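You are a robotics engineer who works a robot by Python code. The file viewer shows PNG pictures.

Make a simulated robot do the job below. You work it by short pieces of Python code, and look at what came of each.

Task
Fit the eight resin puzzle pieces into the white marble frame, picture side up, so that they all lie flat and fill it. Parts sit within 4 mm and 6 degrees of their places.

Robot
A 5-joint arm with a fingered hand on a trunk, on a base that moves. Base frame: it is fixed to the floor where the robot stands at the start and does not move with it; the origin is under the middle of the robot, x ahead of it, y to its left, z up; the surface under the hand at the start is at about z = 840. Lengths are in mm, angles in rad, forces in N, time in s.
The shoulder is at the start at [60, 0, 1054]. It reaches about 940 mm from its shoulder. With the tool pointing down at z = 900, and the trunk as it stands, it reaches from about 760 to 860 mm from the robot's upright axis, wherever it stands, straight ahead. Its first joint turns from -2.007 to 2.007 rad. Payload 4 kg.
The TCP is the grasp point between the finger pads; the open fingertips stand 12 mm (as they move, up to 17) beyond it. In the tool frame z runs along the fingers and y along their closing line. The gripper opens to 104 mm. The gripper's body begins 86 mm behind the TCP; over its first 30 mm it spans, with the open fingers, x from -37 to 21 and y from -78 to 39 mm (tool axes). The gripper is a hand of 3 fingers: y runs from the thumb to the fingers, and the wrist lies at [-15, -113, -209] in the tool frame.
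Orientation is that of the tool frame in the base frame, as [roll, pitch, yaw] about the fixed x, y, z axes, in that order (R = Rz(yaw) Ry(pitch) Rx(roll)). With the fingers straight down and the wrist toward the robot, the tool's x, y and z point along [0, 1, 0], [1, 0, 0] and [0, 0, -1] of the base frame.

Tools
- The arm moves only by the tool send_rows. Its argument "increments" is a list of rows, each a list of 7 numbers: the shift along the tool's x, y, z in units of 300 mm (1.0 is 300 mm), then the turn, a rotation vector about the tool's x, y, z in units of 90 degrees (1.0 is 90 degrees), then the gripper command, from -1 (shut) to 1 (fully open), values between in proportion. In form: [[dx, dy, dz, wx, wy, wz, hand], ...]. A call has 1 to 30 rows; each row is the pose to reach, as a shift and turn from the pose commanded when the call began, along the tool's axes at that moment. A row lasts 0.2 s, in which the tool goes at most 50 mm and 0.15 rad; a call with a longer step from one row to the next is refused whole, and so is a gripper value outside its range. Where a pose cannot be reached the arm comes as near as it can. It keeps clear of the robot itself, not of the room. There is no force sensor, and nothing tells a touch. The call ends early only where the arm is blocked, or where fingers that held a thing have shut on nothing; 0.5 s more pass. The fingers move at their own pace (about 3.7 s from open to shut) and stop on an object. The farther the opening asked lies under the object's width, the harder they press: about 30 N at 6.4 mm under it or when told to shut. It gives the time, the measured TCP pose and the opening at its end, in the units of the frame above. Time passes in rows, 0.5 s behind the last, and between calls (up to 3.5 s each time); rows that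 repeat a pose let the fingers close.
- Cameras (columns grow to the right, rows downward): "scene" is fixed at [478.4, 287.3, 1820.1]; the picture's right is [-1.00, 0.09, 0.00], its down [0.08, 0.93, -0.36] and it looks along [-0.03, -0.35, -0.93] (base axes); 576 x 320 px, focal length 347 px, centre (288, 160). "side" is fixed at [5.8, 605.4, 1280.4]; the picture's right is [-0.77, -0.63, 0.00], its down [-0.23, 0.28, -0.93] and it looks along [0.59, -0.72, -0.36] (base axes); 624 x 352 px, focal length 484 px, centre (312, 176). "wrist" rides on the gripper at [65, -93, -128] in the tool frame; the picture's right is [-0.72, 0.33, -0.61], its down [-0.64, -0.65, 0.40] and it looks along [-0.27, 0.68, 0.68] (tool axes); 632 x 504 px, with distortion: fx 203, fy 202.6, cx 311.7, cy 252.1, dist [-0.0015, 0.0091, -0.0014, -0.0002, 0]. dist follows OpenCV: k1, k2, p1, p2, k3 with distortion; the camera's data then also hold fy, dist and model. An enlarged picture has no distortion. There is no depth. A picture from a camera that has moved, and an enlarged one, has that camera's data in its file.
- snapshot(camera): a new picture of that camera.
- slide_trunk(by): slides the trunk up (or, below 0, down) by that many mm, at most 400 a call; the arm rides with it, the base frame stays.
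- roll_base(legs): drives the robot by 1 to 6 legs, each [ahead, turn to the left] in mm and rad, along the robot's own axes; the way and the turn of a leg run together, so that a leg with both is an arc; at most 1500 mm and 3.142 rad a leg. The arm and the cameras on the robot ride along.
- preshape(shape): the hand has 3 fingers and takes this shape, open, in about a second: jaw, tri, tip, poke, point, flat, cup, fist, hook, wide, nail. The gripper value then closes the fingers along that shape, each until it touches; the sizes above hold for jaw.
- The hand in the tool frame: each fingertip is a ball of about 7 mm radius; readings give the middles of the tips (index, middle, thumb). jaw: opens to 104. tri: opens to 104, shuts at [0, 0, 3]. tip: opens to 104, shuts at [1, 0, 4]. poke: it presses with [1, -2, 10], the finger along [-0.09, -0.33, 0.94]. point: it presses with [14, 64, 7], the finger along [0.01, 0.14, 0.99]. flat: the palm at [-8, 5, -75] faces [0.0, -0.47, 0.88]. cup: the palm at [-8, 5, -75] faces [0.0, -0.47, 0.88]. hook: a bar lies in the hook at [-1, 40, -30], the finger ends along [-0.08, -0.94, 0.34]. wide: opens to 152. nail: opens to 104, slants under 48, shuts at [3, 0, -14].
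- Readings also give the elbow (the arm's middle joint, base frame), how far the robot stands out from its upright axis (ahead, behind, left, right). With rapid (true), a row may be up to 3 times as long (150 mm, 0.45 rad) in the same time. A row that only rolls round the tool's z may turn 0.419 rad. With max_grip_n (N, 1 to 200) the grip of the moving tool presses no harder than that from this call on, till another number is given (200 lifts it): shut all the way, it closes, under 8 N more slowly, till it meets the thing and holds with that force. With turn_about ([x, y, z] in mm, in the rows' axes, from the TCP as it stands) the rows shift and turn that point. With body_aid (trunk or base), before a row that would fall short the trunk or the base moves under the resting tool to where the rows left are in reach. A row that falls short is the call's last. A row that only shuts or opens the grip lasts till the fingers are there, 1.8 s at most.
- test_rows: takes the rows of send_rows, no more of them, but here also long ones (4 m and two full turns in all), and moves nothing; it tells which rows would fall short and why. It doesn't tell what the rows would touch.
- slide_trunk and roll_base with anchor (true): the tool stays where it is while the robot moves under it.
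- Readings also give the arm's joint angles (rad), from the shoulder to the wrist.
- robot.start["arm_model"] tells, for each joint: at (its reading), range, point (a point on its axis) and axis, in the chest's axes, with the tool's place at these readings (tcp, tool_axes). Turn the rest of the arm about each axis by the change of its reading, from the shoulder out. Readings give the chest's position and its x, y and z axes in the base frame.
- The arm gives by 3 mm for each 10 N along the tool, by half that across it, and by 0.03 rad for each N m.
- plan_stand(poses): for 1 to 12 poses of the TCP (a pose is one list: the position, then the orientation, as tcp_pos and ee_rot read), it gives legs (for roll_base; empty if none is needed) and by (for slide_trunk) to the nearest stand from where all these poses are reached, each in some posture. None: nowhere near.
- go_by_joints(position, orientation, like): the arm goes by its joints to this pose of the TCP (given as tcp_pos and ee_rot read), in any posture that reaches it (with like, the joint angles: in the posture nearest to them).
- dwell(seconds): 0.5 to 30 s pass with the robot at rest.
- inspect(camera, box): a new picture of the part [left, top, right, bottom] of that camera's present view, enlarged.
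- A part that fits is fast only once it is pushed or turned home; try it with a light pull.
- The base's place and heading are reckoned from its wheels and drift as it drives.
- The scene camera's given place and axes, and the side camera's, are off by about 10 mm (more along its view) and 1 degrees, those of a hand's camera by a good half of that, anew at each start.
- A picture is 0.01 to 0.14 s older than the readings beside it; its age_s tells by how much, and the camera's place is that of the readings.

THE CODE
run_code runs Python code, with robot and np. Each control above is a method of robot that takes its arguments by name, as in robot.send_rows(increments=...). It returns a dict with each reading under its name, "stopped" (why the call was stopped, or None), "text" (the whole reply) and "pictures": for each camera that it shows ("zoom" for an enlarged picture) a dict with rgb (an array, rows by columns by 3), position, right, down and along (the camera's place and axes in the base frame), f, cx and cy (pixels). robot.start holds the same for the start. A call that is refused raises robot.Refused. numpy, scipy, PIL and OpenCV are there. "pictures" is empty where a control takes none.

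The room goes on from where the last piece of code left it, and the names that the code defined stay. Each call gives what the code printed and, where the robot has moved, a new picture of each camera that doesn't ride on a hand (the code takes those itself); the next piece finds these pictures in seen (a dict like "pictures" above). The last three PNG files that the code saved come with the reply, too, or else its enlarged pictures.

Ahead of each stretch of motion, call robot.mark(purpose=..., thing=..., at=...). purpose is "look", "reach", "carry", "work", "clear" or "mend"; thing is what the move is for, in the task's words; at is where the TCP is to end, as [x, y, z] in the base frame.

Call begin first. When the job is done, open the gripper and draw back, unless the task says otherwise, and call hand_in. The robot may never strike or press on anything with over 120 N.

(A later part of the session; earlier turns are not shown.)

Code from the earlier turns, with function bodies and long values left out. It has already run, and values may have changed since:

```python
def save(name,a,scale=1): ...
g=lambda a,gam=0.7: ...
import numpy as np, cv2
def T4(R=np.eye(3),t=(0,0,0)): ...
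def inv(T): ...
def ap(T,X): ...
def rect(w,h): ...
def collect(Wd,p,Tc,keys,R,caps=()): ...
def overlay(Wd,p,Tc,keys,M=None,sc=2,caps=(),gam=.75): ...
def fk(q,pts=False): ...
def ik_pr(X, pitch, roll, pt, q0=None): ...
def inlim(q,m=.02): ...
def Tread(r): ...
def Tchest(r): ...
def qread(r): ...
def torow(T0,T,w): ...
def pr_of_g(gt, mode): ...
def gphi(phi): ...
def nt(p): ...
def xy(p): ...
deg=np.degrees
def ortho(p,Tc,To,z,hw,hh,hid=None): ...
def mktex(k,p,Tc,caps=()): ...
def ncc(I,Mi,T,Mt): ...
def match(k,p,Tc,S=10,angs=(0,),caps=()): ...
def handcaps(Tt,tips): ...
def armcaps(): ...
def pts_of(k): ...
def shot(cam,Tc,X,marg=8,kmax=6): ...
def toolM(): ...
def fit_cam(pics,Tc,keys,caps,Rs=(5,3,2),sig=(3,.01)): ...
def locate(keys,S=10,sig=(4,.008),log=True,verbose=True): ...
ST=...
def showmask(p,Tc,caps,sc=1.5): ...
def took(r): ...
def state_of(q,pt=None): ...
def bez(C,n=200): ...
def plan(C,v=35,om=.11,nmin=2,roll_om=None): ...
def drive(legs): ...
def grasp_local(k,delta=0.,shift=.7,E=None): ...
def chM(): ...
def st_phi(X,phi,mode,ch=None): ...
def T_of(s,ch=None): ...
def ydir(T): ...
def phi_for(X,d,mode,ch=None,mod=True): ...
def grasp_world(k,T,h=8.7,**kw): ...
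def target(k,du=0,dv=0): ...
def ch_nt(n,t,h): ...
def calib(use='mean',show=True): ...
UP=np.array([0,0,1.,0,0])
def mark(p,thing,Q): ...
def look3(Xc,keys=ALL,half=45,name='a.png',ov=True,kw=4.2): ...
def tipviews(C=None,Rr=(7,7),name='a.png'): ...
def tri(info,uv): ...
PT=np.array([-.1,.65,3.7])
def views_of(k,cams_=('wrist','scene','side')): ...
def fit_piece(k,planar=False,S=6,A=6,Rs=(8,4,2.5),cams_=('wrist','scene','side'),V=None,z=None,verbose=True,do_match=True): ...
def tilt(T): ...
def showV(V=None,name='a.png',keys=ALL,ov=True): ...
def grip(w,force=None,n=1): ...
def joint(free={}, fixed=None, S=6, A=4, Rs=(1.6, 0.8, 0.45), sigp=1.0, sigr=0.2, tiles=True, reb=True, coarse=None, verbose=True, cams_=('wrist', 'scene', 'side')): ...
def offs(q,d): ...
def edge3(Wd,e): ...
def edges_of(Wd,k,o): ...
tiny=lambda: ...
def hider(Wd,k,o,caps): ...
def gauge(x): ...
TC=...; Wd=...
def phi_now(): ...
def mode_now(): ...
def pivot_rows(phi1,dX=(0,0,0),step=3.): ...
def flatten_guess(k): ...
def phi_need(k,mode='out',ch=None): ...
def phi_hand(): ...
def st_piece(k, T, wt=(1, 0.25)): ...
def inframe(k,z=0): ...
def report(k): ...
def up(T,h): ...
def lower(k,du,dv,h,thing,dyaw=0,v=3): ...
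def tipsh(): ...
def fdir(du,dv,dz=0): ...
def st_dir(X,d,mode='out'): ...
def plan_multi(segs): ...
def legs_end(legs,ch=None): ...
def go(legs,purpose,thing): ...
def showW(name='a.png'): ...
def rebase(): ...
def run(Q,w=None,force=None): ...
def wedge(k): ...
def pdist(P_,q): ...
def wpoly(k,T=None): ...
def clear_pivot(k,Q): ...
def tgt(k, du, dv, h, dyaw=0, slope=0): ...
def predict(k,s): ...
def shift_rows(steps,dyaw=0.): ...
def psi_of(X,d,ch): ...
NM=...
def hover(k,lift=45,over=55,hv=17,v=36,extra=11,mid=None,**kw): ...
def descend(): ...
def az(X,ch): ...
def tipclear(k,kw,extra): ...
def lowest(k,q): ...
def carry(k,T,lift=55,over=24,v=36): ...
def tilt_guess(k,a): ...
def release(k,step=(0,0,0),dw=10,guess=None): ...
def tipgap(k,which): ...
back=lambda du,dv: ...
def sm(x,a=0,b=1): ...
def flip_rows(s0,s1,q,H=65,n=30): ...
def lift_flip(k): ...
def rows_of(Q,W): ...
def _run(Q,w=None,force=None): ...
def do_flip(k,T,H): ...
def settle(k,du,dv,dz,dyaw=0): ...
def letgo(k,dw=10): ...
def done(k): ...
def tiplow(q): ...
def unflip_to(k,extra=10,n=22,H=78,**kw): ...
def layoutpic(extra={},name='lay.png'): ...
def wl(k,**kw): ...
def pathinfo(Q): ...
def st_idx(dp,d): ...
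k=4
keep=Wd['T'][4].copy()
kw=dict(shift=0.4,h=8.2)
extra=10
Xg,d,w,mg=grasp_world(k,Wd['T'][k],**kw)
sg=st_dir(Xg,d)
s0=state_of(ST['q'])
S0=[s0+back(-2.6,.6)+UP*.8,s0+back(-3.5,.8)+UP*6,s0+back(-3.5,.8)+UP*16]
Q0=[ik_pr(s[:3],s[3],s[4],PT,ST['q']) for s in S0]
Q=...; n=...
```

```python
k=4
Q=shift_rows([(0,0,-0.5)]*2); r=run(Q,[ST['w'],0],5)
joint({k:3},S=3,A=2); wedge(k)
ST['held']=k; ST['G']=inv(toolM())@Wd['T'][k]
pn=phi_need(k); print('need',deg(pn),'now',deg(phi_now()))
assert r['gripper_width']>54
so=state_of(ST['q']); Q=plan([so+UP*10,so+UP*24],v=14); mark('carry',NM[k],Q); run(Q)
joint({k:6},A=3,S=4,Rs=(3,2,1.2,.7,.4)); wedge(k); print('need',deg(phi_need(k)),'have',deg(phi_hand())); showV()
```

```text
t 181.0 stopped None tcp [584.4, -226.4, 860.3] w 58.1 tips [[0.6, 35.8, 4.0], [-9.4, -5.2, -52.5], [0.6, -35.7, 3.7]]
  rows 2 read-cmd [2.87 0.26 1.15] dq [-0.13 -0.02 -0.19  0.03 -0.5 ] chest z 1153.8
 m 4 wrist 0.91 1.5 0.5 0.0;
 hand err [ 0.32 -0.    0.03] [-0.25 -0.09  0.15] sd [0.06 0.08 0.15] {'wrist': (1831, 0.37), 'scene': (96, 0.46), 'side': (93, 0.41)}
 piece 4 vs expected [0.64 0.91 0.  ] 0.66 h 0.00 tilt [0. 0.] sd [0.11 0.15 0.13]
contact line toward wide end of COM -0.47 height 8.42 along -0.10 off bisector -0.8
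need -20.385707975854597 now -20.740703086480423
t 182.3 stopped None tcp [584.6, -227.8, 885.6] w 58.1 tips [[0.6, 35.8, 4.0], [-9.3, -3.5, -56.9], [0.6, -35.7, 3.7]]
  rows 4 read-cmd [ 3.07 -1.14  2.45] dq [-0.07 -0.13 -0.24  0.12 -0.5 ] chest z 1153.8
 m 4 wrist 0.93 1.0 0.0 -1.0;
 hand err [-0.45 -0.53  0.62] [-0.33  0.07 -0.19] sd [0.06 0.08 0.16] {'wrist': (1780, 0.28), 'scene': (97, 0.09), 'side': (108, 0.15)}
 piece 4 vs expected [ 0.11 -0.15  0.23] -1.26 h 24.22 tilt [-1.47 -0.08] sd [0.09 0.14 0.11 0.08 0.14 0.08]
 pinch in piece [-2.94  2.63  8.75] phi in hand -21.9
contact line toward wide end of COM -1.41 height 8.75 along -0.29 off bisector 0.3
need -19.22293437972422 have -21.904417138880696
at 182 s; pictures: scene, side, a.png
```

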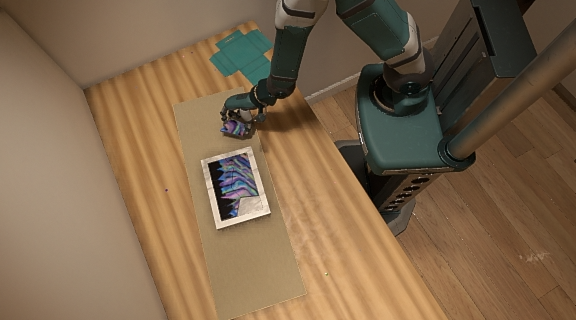

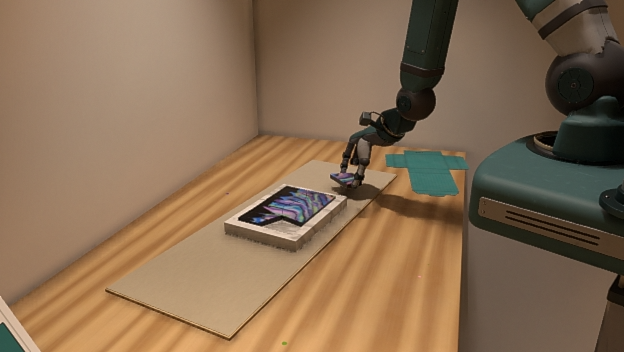

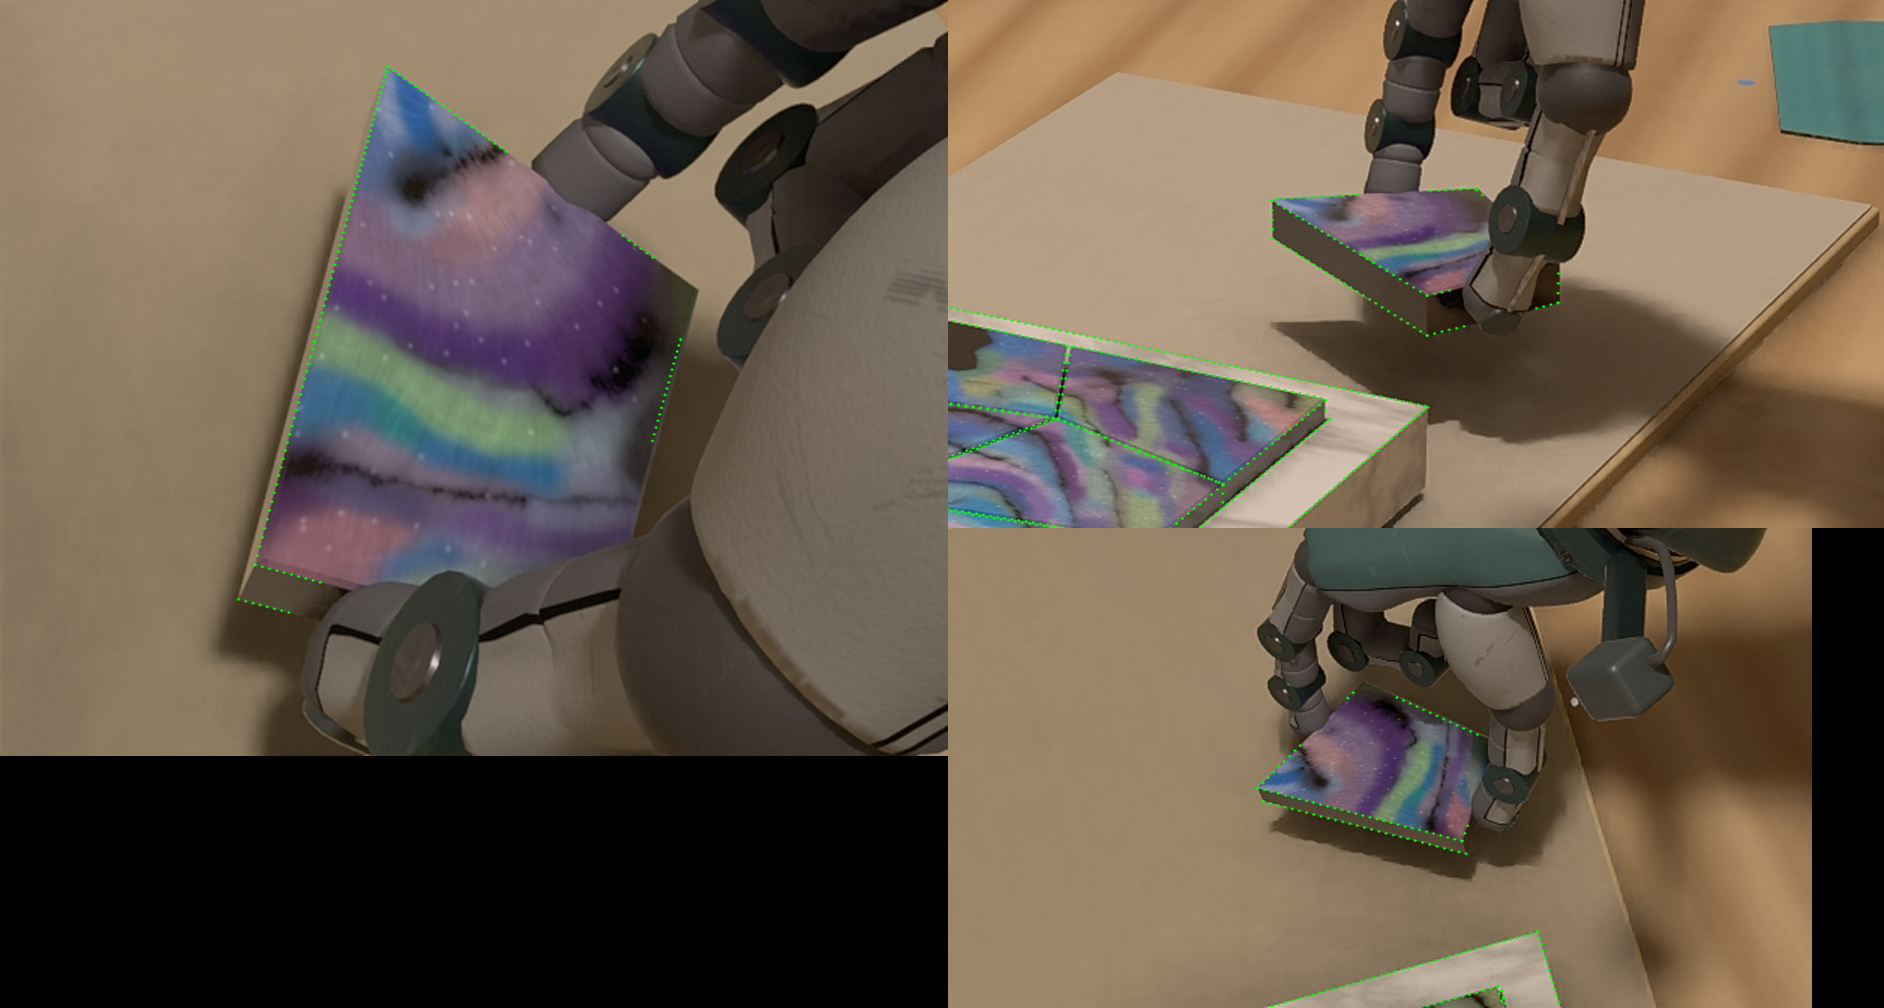

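```python
carry(4,tgt(4,0.3,-0.8,18,slope=3.5),lift=26,over=18,v=36)
```

```text
P4 off nominal [ 0.28 -0.88 18.  ] yaw 0.07 corner h [19.25 20.12 17.   15.43] gaps [('wall-1+0', [0.86, 0.89]), ('wall+0+1', [1.55, 1.43]), (5, [2.26, 1.83]), (6, [1.5, 1.11])]
tip bottoms (index, thumb) u,v,h [  5.2   59.07  21.81 -66.58  73.57  17.  ]
[(33, -173), (41, -154), (44, -122), (45, -90), (46, -59), (45, -27), (43, 5), (41, 37), (37, 57), (32, 66)]
t 184.7 stopped None tcp [555.8, 14.8, 892.7] w 58.1 tips [[0.6, 35.8, 4.0], [-9.3, -3.5, -56.9], [0.6, -35.7, 3.7]]
  rows 10 read-cmd [ 2.41  0.37 -0.05] dq [-0.19  0.13 -0.17 -0.01 -0.31] chest z 1153.8
 m 4 wrist 0.8 0.5 0.5 -1.0;
 hand err [-0.66  0.01 -1.72] [-0.04 -0.01  0.04] sd [0.18 0.16 0.29] {'wrist': (499, 0.29), 'scene': (77, 0.47), 'side': (124, 0.66)}
 piece 4 vs expected [-0.81 -0.17 -1.19] 0.72 h 32.84 tilt [-1.39 -2.8 ] sd [0.12 0.18 0.17 0.14 0.17 0.12]
 pinch in piece [-2.71  2.64  8.2 ] phi in hand -21.83
contact line toward wide end of COM -1.17 height 8.20 along -0.25 off bisector -0.4
P4 off nominal [-0.55 -0.85 16.82] yaw 0.81 corner h [17.83 18.55 16.02 14.73] gaps [('wall-1+0', [0.24, -0.23]), ('wall+0+1', [1.92, 0.89]), (5, [2.43, 1.34]), (6, [2.72, 1.65])]
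tip bottoms (index, thumb) u,v,h [  4.56  59.24  20.02 -67.23  73.68  15.35]
at 185 s; pictures: scene, side, a.png
```

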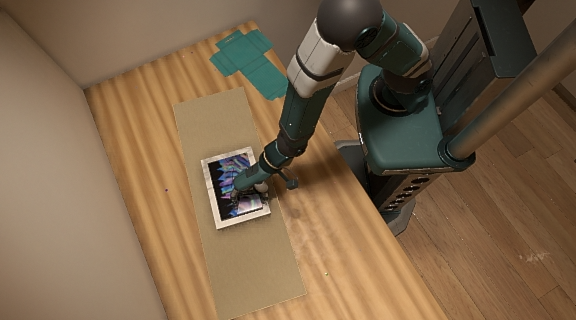

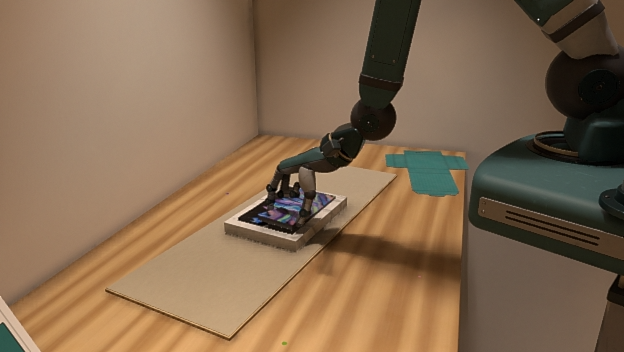

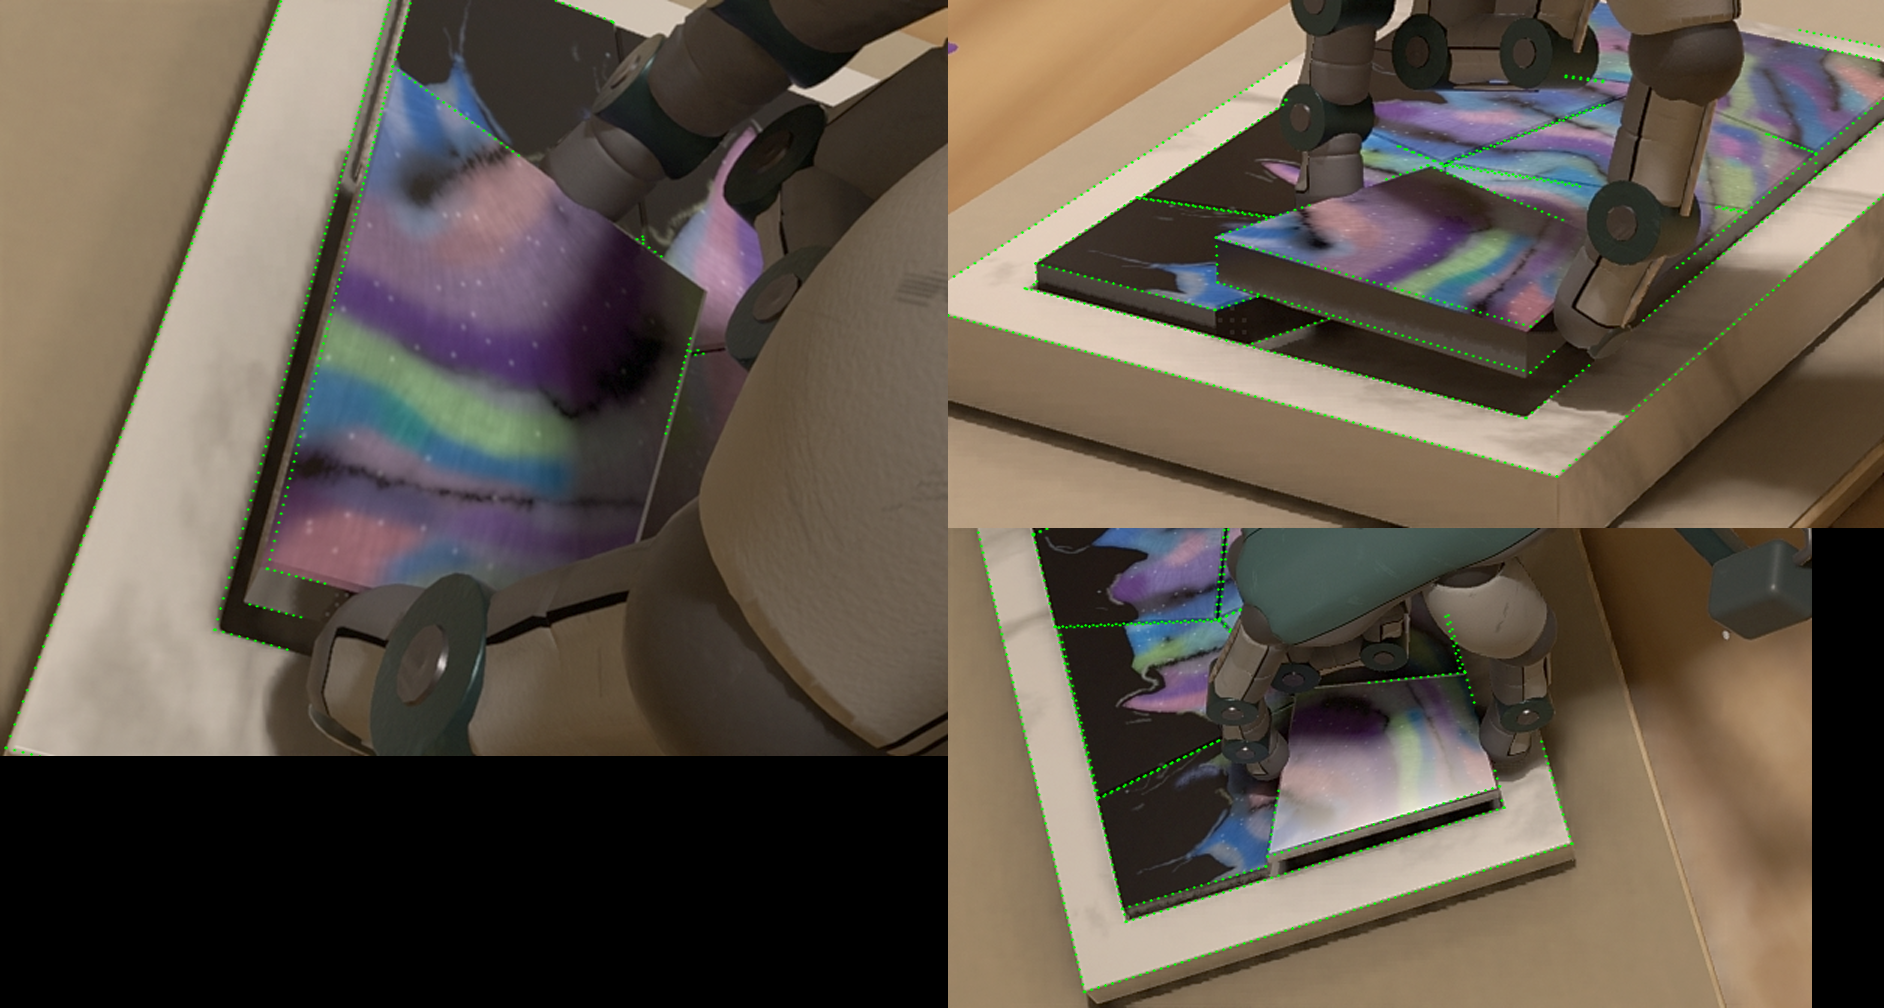

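```python
k=4
Tb=Wd['T'][4].copy(); res_=[]
for dv,dz in ((0.8,0),(1.0,-0.5),(1.5,0)):
    Wd['T'][4]=T4(np.eye(3),fdir(0,dv,dz))@Tb; ST['G']=inv(toolM())@Wd['T'][4]
    joint({k:6},S=0,Rs=(.7,.5,.4,.4),reb=True); wedge(k); report(k); res_.append((Wd['T'][4].copy(),ST['G'].copy()))
tipsh(); showV()
```

```text
hand err [ 0.17  0.17 -0.43] [-0.11 -0.16 -0.07] sd [0.15 0.14 0.24] {'wrist': (504, 0.31), 'scene': (76, 0.27), 'side': (173, 0.18)}
 piece 4 vs expected [ 0.14 -0.45 -0.21] -0.91 h 32.63 tilt [-2.19 -3.36] sd [0.09 0.14 0.11 0.08 0.11 0.09]
 pinch in piece [-2.99  2.32  7.95] phi in hand -22.55
contact line toward wide end of COM -1.48 height 7.95 along 0.02 off bisector 0.5
P4 off nominal [-0.5  -0.51 16.6 ] yaw -0.10 corner h [17.6  18.88 15.82 13.97] gaps [('wall-1+0', [0.02, 0.16]), ('wall+0+1', [1.09, 1.17]), (5, [2.42, 2.12]), (6, [2.27, 2.03])]

 hand err [ 0.04  0.   -0.12] [-0.18 -0.23 -0.01] sd [0.14 0.13 0.23] {'wrist': (505, 0.25), 'scene': (76, 0.2), 'side': (173, 0.15)}
 piece 4 vs expected [ 0.15 -0.63  0.31] -0.89 h 32.65 tilt [-2.2  -3.35] sd [0.08 0.13 0.11 0.08 0.11 0.09]
 pinch in piece [-3.    2.26  7.8 ] phi in hand -22.49
contact line toward wide end of COM -1.49 height 7.80 along 0.08 off bisector 0.4
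P4 off nominal [-0.53 -0.49 16.62] yaw -0.07 corner h [17.61 18.89 15.85 14.  ] gaps [('wall-1+0', [0.0, 0.12]), ('wall+0+1', [1.08, 1.13]), (5, [2.45, 2.13]), (6, [2.31, 2.06])]

 hand err [ 0.02  0.03 -0.06] [-0.25 -0.27 -0.02] sd [0.14 0.13 0.23] {'wrist': (506, 0.27), 'scene': (76, 0.19), 'side': (172, 0.15)}
 piece 4 vs expected [ 0.2  -1.08 -0.17] -0.87 h 32.66 tilt [-2.17 -3.34] sd [0.08 0.13 0.11 0.08 0.11 0.09]
 pinch in piece [-2.99  2.21  7.72] phi in hand -22.4
contact line toward wide end of COM -1.48 height 7.72 along 0.13 off bisector 0.4
P4 off nominal [-0.56 -0.44 16.64] yaw -0.05 corner h [17.63 18.9  15.86 14.02] gaps [('wall-1+0', [-0.03, 0.08]), ('wall+0+1', [1.05, 1.08]), (5, [2.49, 2.15]), (6, [2.37, 2.1])]
tip bottoms (index, thumb) u,v,h [  4.81  59.35  19.57 -66.94  73.88  14.57]
at 185 s; pictures: a.png
```

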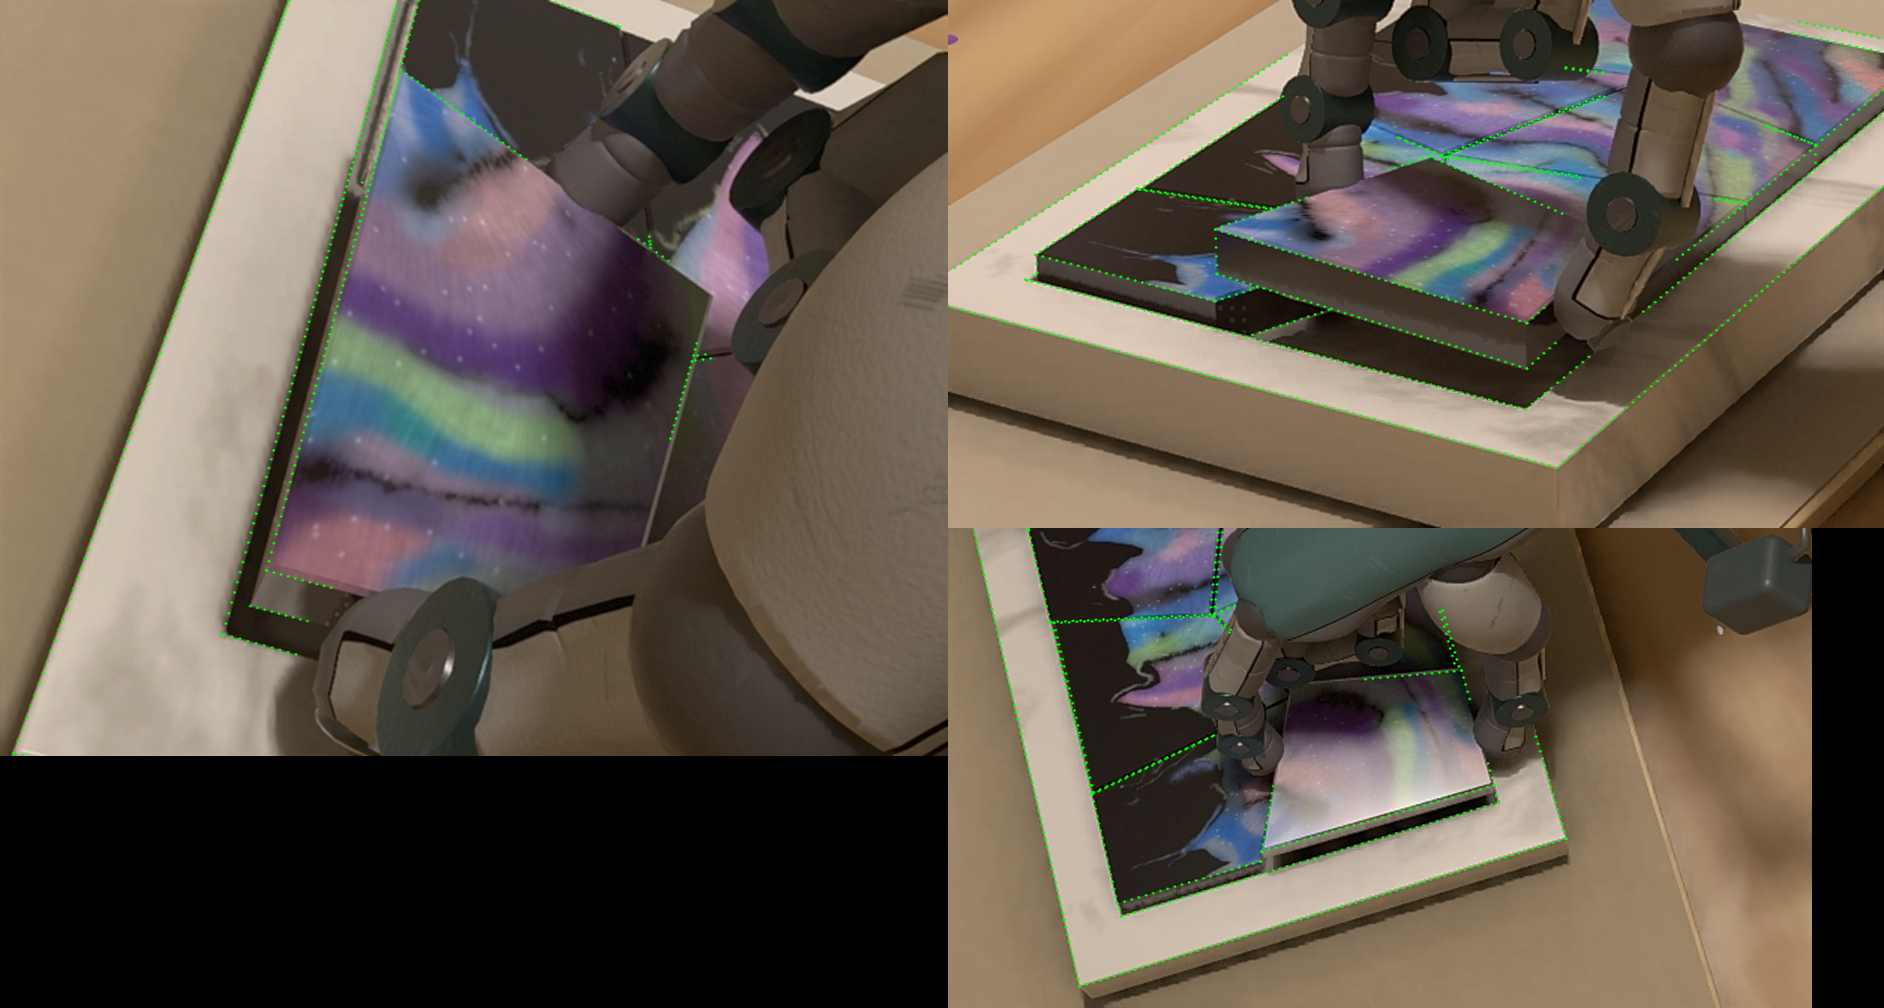

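```python
k=4
Q=shift_rows([(0.8,-0.95,-2.2),(0.8,-0.95,-5.2),(0.8,-0.95,-7.9)]); mark('carry',NM[k],Q); run(Q)
joint({k:6},S=0,Rs=(1.5,1,.7,.4,.4)); report(k)
joint({k:6},S=0,Rs=(.7,.5,.4,.4)); wedge(k); report(k); tipsh(); showV()
```

```text
t 185.8 stopped None tcp [556.4, 12.5, 885.4] w 58.1 tips [[0.6, 35.8, 4.0], [-9.3, -3.5, -56.9], [0.6, -35.7, 3.7]]
  rows 3 read-cmd [ 2.04 -1.16  0.55] dq [-0.04 -0.1  -0.1  -0.02 -0.54] chest z 1153.8

 hand err [ 0.16 -0.34  1.47] [-0.03 -0.1   0.07] sd [0.2  0.15 0.27] {'wrist': (380, 0.31), 'scene': (62, 0.75), 'side': (170, 0.24)}
 piece 4 vs expected [-0.06 -0.58  1.3 ] -0.45 h 26.07 tilt [-1.09 -3.25] sd [0.13 0.14 0.13 0.11 0.12 0.11]
 pinch in piece [-2.64  1.96  7.93] phi in hand -21.54
P4 off nominal [ 0.04 -1.92 10.05] yaw -0.67 corner h [11.53 11.83  8.85  7.74] gaps [('wall-1+0', [0.41, 0.9]), ('wall+0+1', [2.14, 2.99]), (5, [0.88, 1.14]), (6, [0.84, 1.1])]

 hand err [-0.07  0.03  0.1 ] [-0.06 -0.09  0.01] sd [0.2  0.16 0.27] {'wrist': (392, 0.28), 'scene': (65, 0.76), 'side': (169, 0.23)}
 piece 4 vs expected [-0.02  0.    0.03] -0.05 h 26.10 tilt [-1.14 -3.19] sd [0.13 0.15 0.13 0.12 0.12 0.11]
 pinch in piece [-2.63  2.02  8.  ] phi in hand -21.56
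contact line toward wide end of COM -1.14 height 8.00 along 0.33 off bisector 1.0
P4 off nominal [ 0.03 -1.91 10.08] yaw -0.72 corner h [11.5  11.86  8.94  7.8 ] gaps [('wall-1+0', [0.38, 0.9]), ('wall+0+1', [2.11, 3.01]), (5, [0.87, 1.17]), (6, [0.83, 1.13])]
tip bottoms (index, thumb) u,v,h [  5.63  58.03  13.13 -66.12  72.65   8.36]
at 186 s; pictures: scene, side, a.png
```

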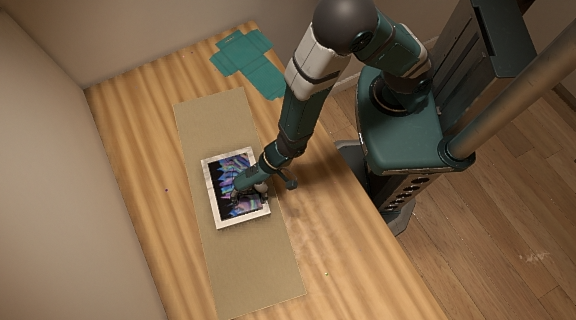

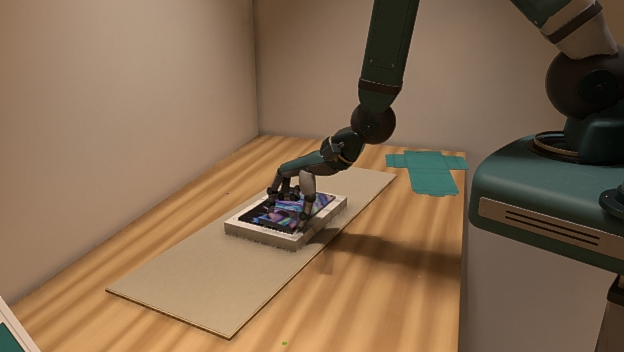

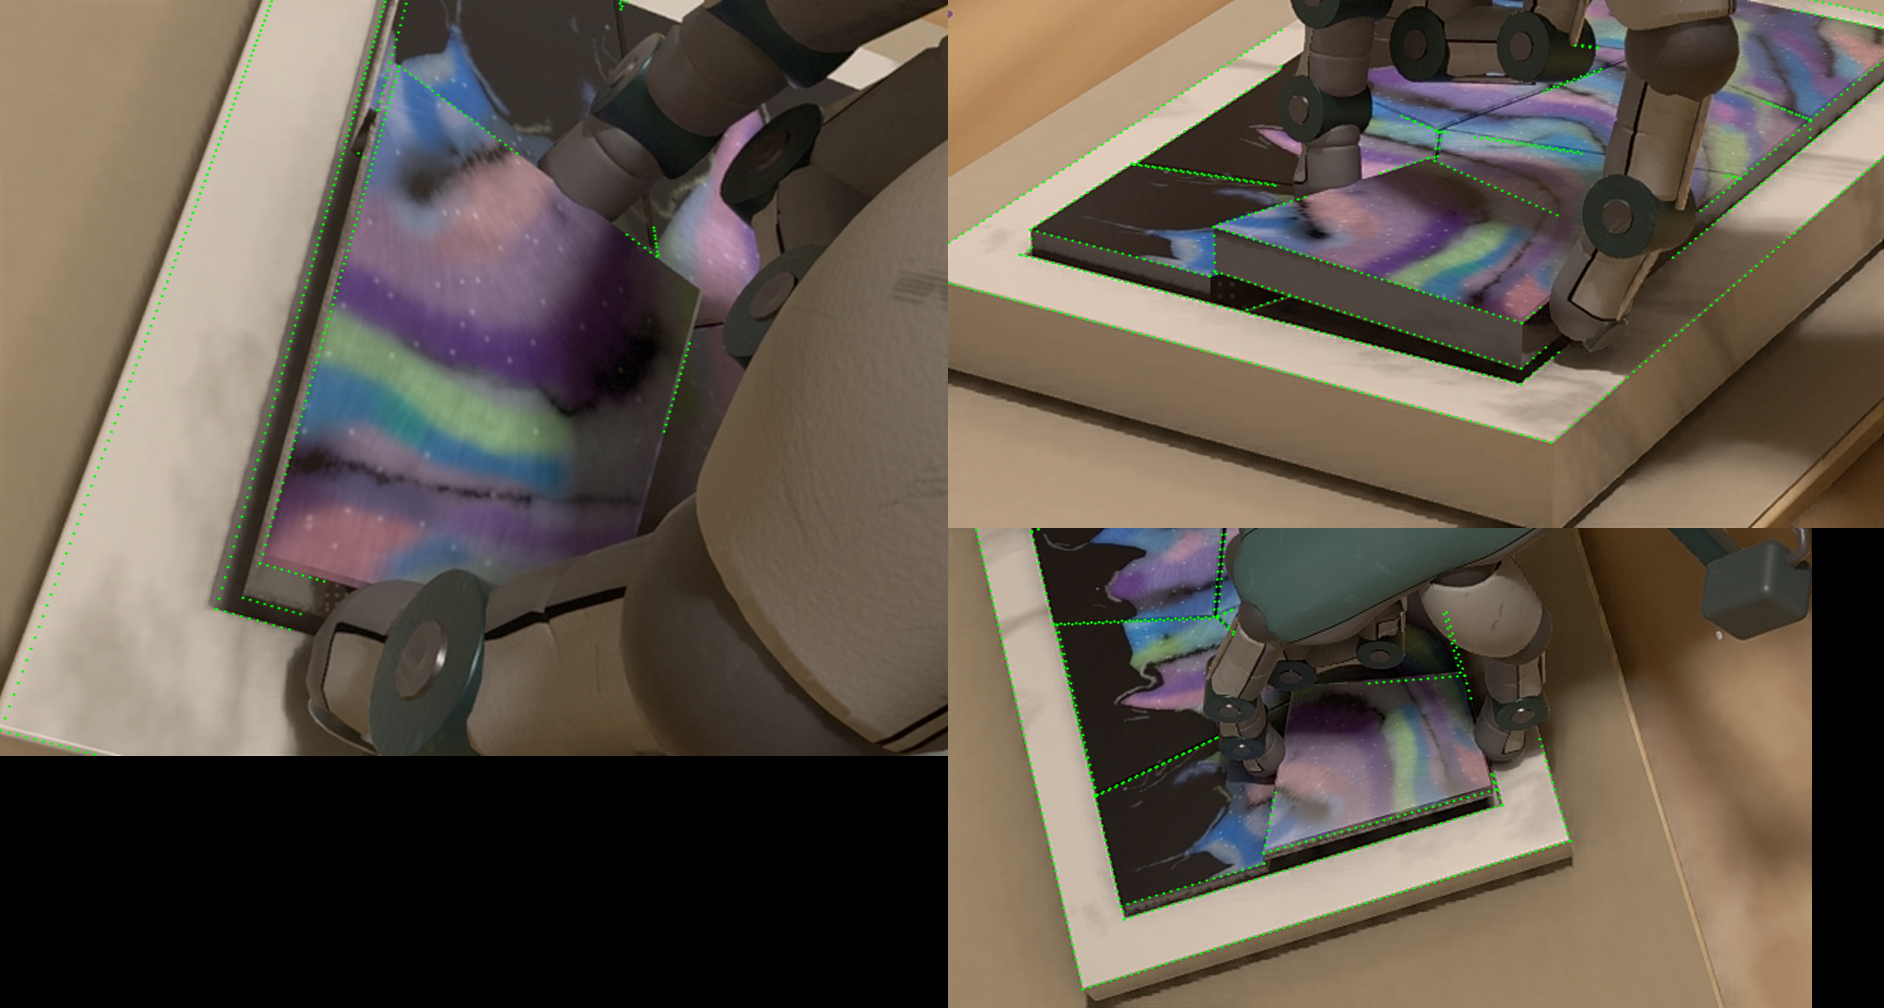

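```python
ST['G']=res_[0][1].copy(); Wd['T'][4]=toolM()@ST['G']
joint({k:6},S=3,A=1,Rs=(3,2,1.2,.7,.4),sigp=2); report(k)
joint({k:6},S=0,Rs=(.7,.5,.4,.4)); wedge(k); report(k); tipsh(); showV()
p=shot('side',TC['side'],ap(Wd['T']['F'],[[-62,90,20],[15,90,30],[-62,50,35]])); save('z1.png',g(p['rgb'],.6).astype(np.uint8),2)
p=shot('scene',TC['scene'],ap(Wd['T']['F'],[[-62,90,20],[15,90,30],[-62,50,35]])); save('z2.png',g(p['rgb'],.6).astype(np.uint8)[40:280,140:440],4)
```

```text
m 4 wrist 0.8 0.5 0.5 -1.0;
 hand err [ 0.34 -1.16 -0.15] [-0.09 -0.13 -0.07] sd [0.14 0.14 0.27] {'wrist': (513, 0.2), 'scene': (74, 0.08), 'side': (164, 0.24)}
 piece 4 vs expected [ 1.05 -1.7  -0.95] 0.02 h 25.16 tilt [-1.26 -3.47] sd [0.09 0.16 0.12 0.11 0.12 0.11]
 pinch in piece [-2.41  3.    8.85] phi in hand -21.64
P4 off nominal [ 1.07 -3.63  9.14] yaw -0.19 corner h [10.66 11.09  7.93  6.66] gaps [('wall-1+0', [1.58, 1.77]), ('wall+0+1', [4.14, 4.36]), (5, [-0.39, -0.58]), (6, [-0.51, -0.68])]

 hand err [ 0.02  0.   -0.05] [-0.11 -0.15 -0.01] sd [0.13 0.13 0.25] {'wrist': (515, 0.2), 'scene': (73, 0.13), 'side': (165, 0.24)}
 piece 4 vs expected [-0.01  0.01 -0.01] 0.01 h 25.16 tilt [-1.25 -3.46] sd [0.09 0.16 0.12 0.11 0.12 0.11]
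 pinch in piece [-2.42  2.97  8.81] phi in hand -21.62
contact line toward wide end of COM -0.86 height 8.81 along -0.58 off bisector 0.4
P4 off nominal [ 1.06 -3.62  9.14] yaw -0.18 corner h [10.65 11.08  7.92  6.66] gaps [('wall-1+0', [1.58, 1.76]), ('wall+0+1', [4.13, 4.34]), (5, [-0.38, -0.58]), (6, [-0.49, -0.68])]
tip bottoms (index, thumb) u,v,h [  5.75  56.77  12.97 -65.98  71.5    8.12]
at 186 s; pictures: a.png, z1.png, z2.png
```

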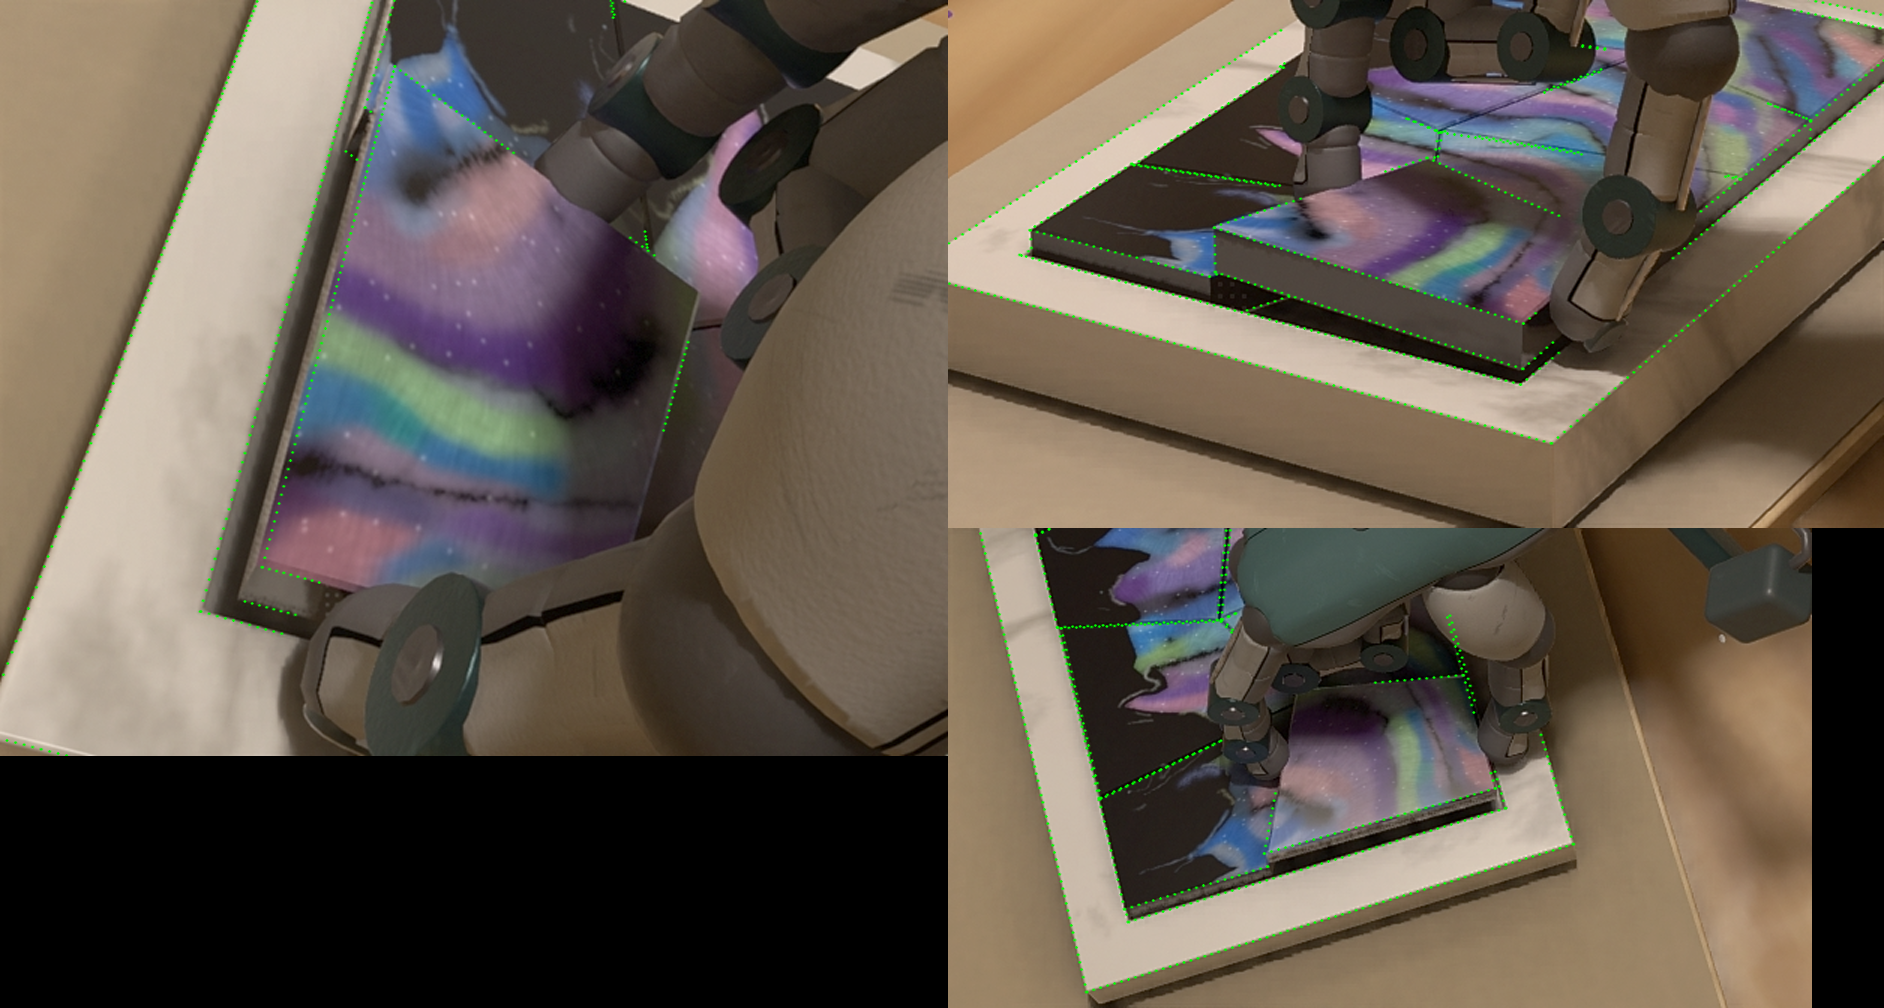

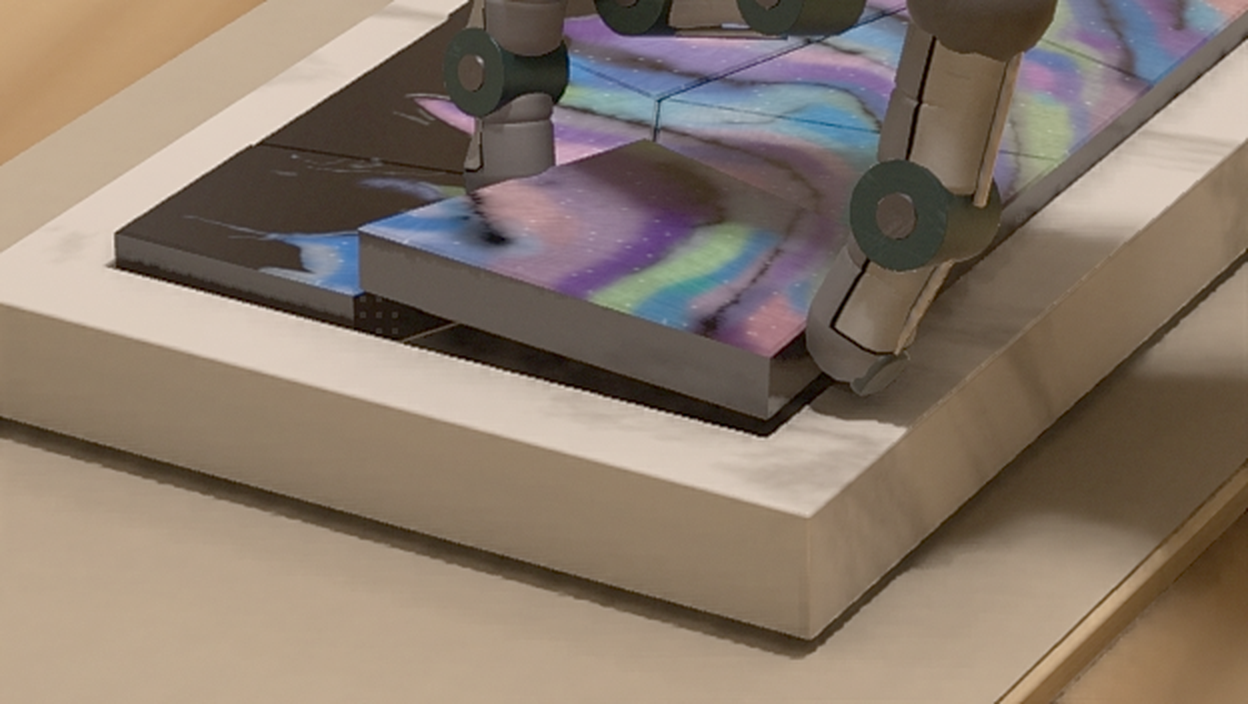

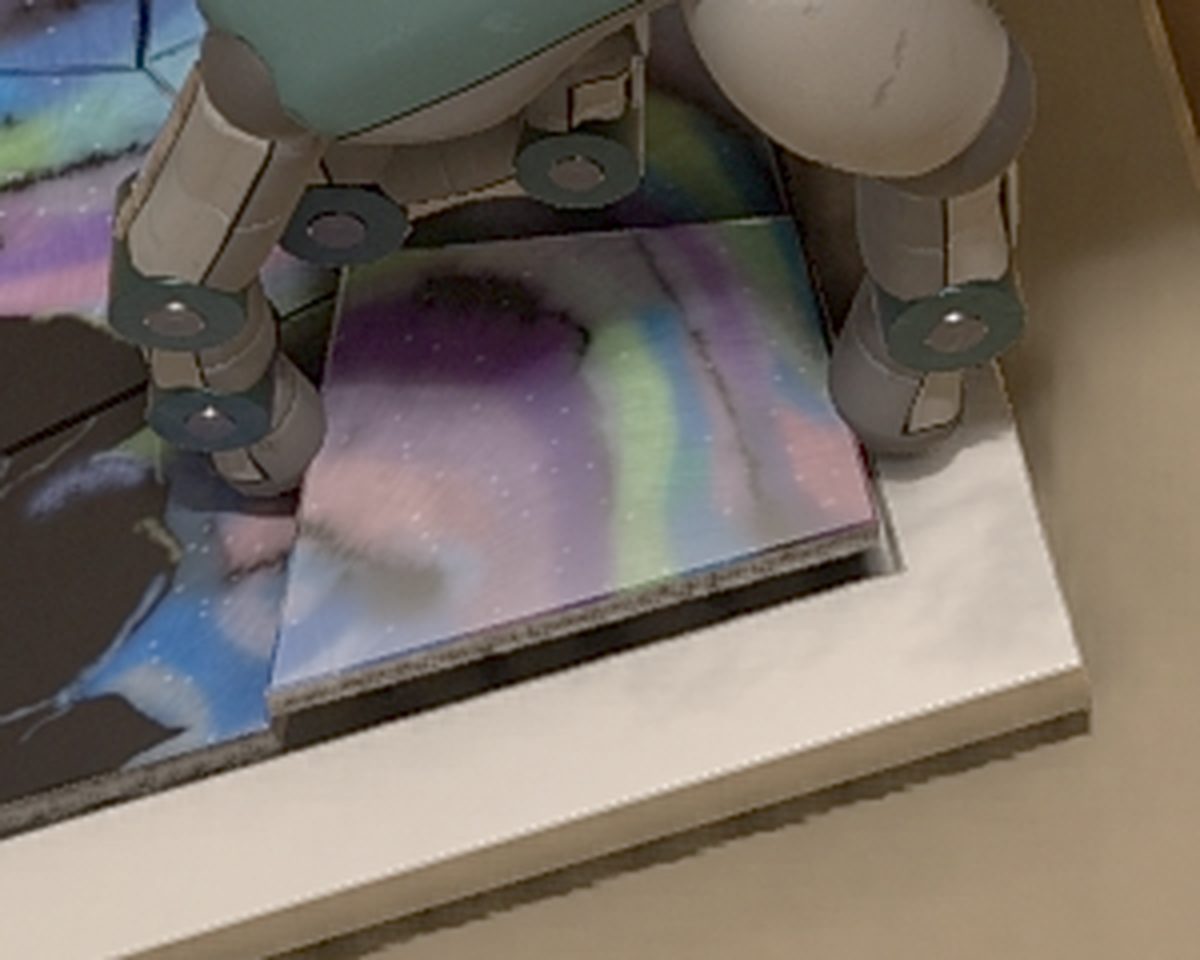

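```python
Q=shift_rows([(-0.5,1.3,0),(-0.5,1.3,-1.4)]); mark('carry',NM[k],Q); run(Q)
joint({k:6},S=3,A=1,Rs=(3,2,1.2,.7,.4),sigp=2); report(k)
Wd['T'][4]=T4(np.eye(3),fdir(-.2,.6,.2))@Wd['T'][4]; ST['G']=inv(toolM())@Wd['T'][4]
joint({k:6},S=0,Rs=(.7,.5,.4,.4)); wedge(k); report(k); tipsh(); showV()
p=shot('side',TC['side'],ap(Wd['T']['F'],[[-62,90,20],[15,90,30],[-62,50,35]])); save('z1.png',g(p['rgb'],.6).astype(np.uint8),2)
p=shot('scene',TC['scene'],ap(Wd['T']['F'],[[-62,90,20],[15,90,30],[-62,50,35]])); save('z2.png',g(p['rgb'],.6).astype(np.uint8)[40:280,140:440],4)
```

```text
t 186.5 stopped None tcp [555.6, 15.4, 884.8] w 58.7 tips [[0.6, 35.8, 4.0], [-9.3, -3.5, -56.9], [-1.2, -36.4, 2.2]]
  rows 2 read-cmd [1.98 0.57 1.35] dq [-0.04 -0.14 -0.17  0.15 -0.31] chest z 1153.9
 m 4 wrist 0.79 0.5 0.5 1.0;
 hand err [-0.36  0.56  0.86] [-0.02 -0.05 -0.05] sd [0.14 0.2  0.26] {'wrist': (460, 0.2), 'scene': (74, 0.06), 'side': (145, 0.71)}
 piece 4 vs expected [-0.95 -0.    0.45] 0.8 h 24.21 tilt [-1.73 -5.03] sd [0.1  0.14 0.16 0.18 0.15 0.1 ]
 pinch in piece [-1.85  2.15  9.25] phi in hand -22.2
P4 off nominal [-0.4  -2.1   8.17] yaw 0.80 corner h [10.36 10.98  6.42  4.6 ] gaps [('wall-1+0', [0.45, 0.03]), ('wall+0+1', [3.22, 2.12]), (5, [1.25, 0.12]), (6, [2.12, 1.07])]

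 hand err [ 0.08  0.03 -0.05] [-0.05 -0.06 -0.02] sd [0.14 0.21 0.26] {'wrist': (468, 0.17), 'scene': (75, 1.23), 'side': (174, 0.39)}
 piece 4 vs expected [0.17 0.14 0.39] -0.25 h 24.79 tilt [-2.22 -4.04] sd [0.14 0.14 0.14 0.16 0.14 0.11]
 pinch in piece [-2.57  2.07  8.52] phi in hand -22.66
contact line toward wide end of COM -1.07 height 8.52 along 0.32 off bisector -0.3
P4 off nominal [-0.4  -1.4   8.76] yaw 0.58 corner h [10.12 11.34  7.69  5.7 ] gaps [('wall-1+0', [0.34, 0.05]), ('wall+0+1', [2.39, 1.58]), (5, [1.86, 0.92]), (6, [2.24, 1.39])]
tip bottoms (index, thumb) u,v,h [  5.4   58.71  12.34 -66.94  73.43   7.58]
at 187 s; pictures: scene, side, a.png, z1.png, z2.png
```

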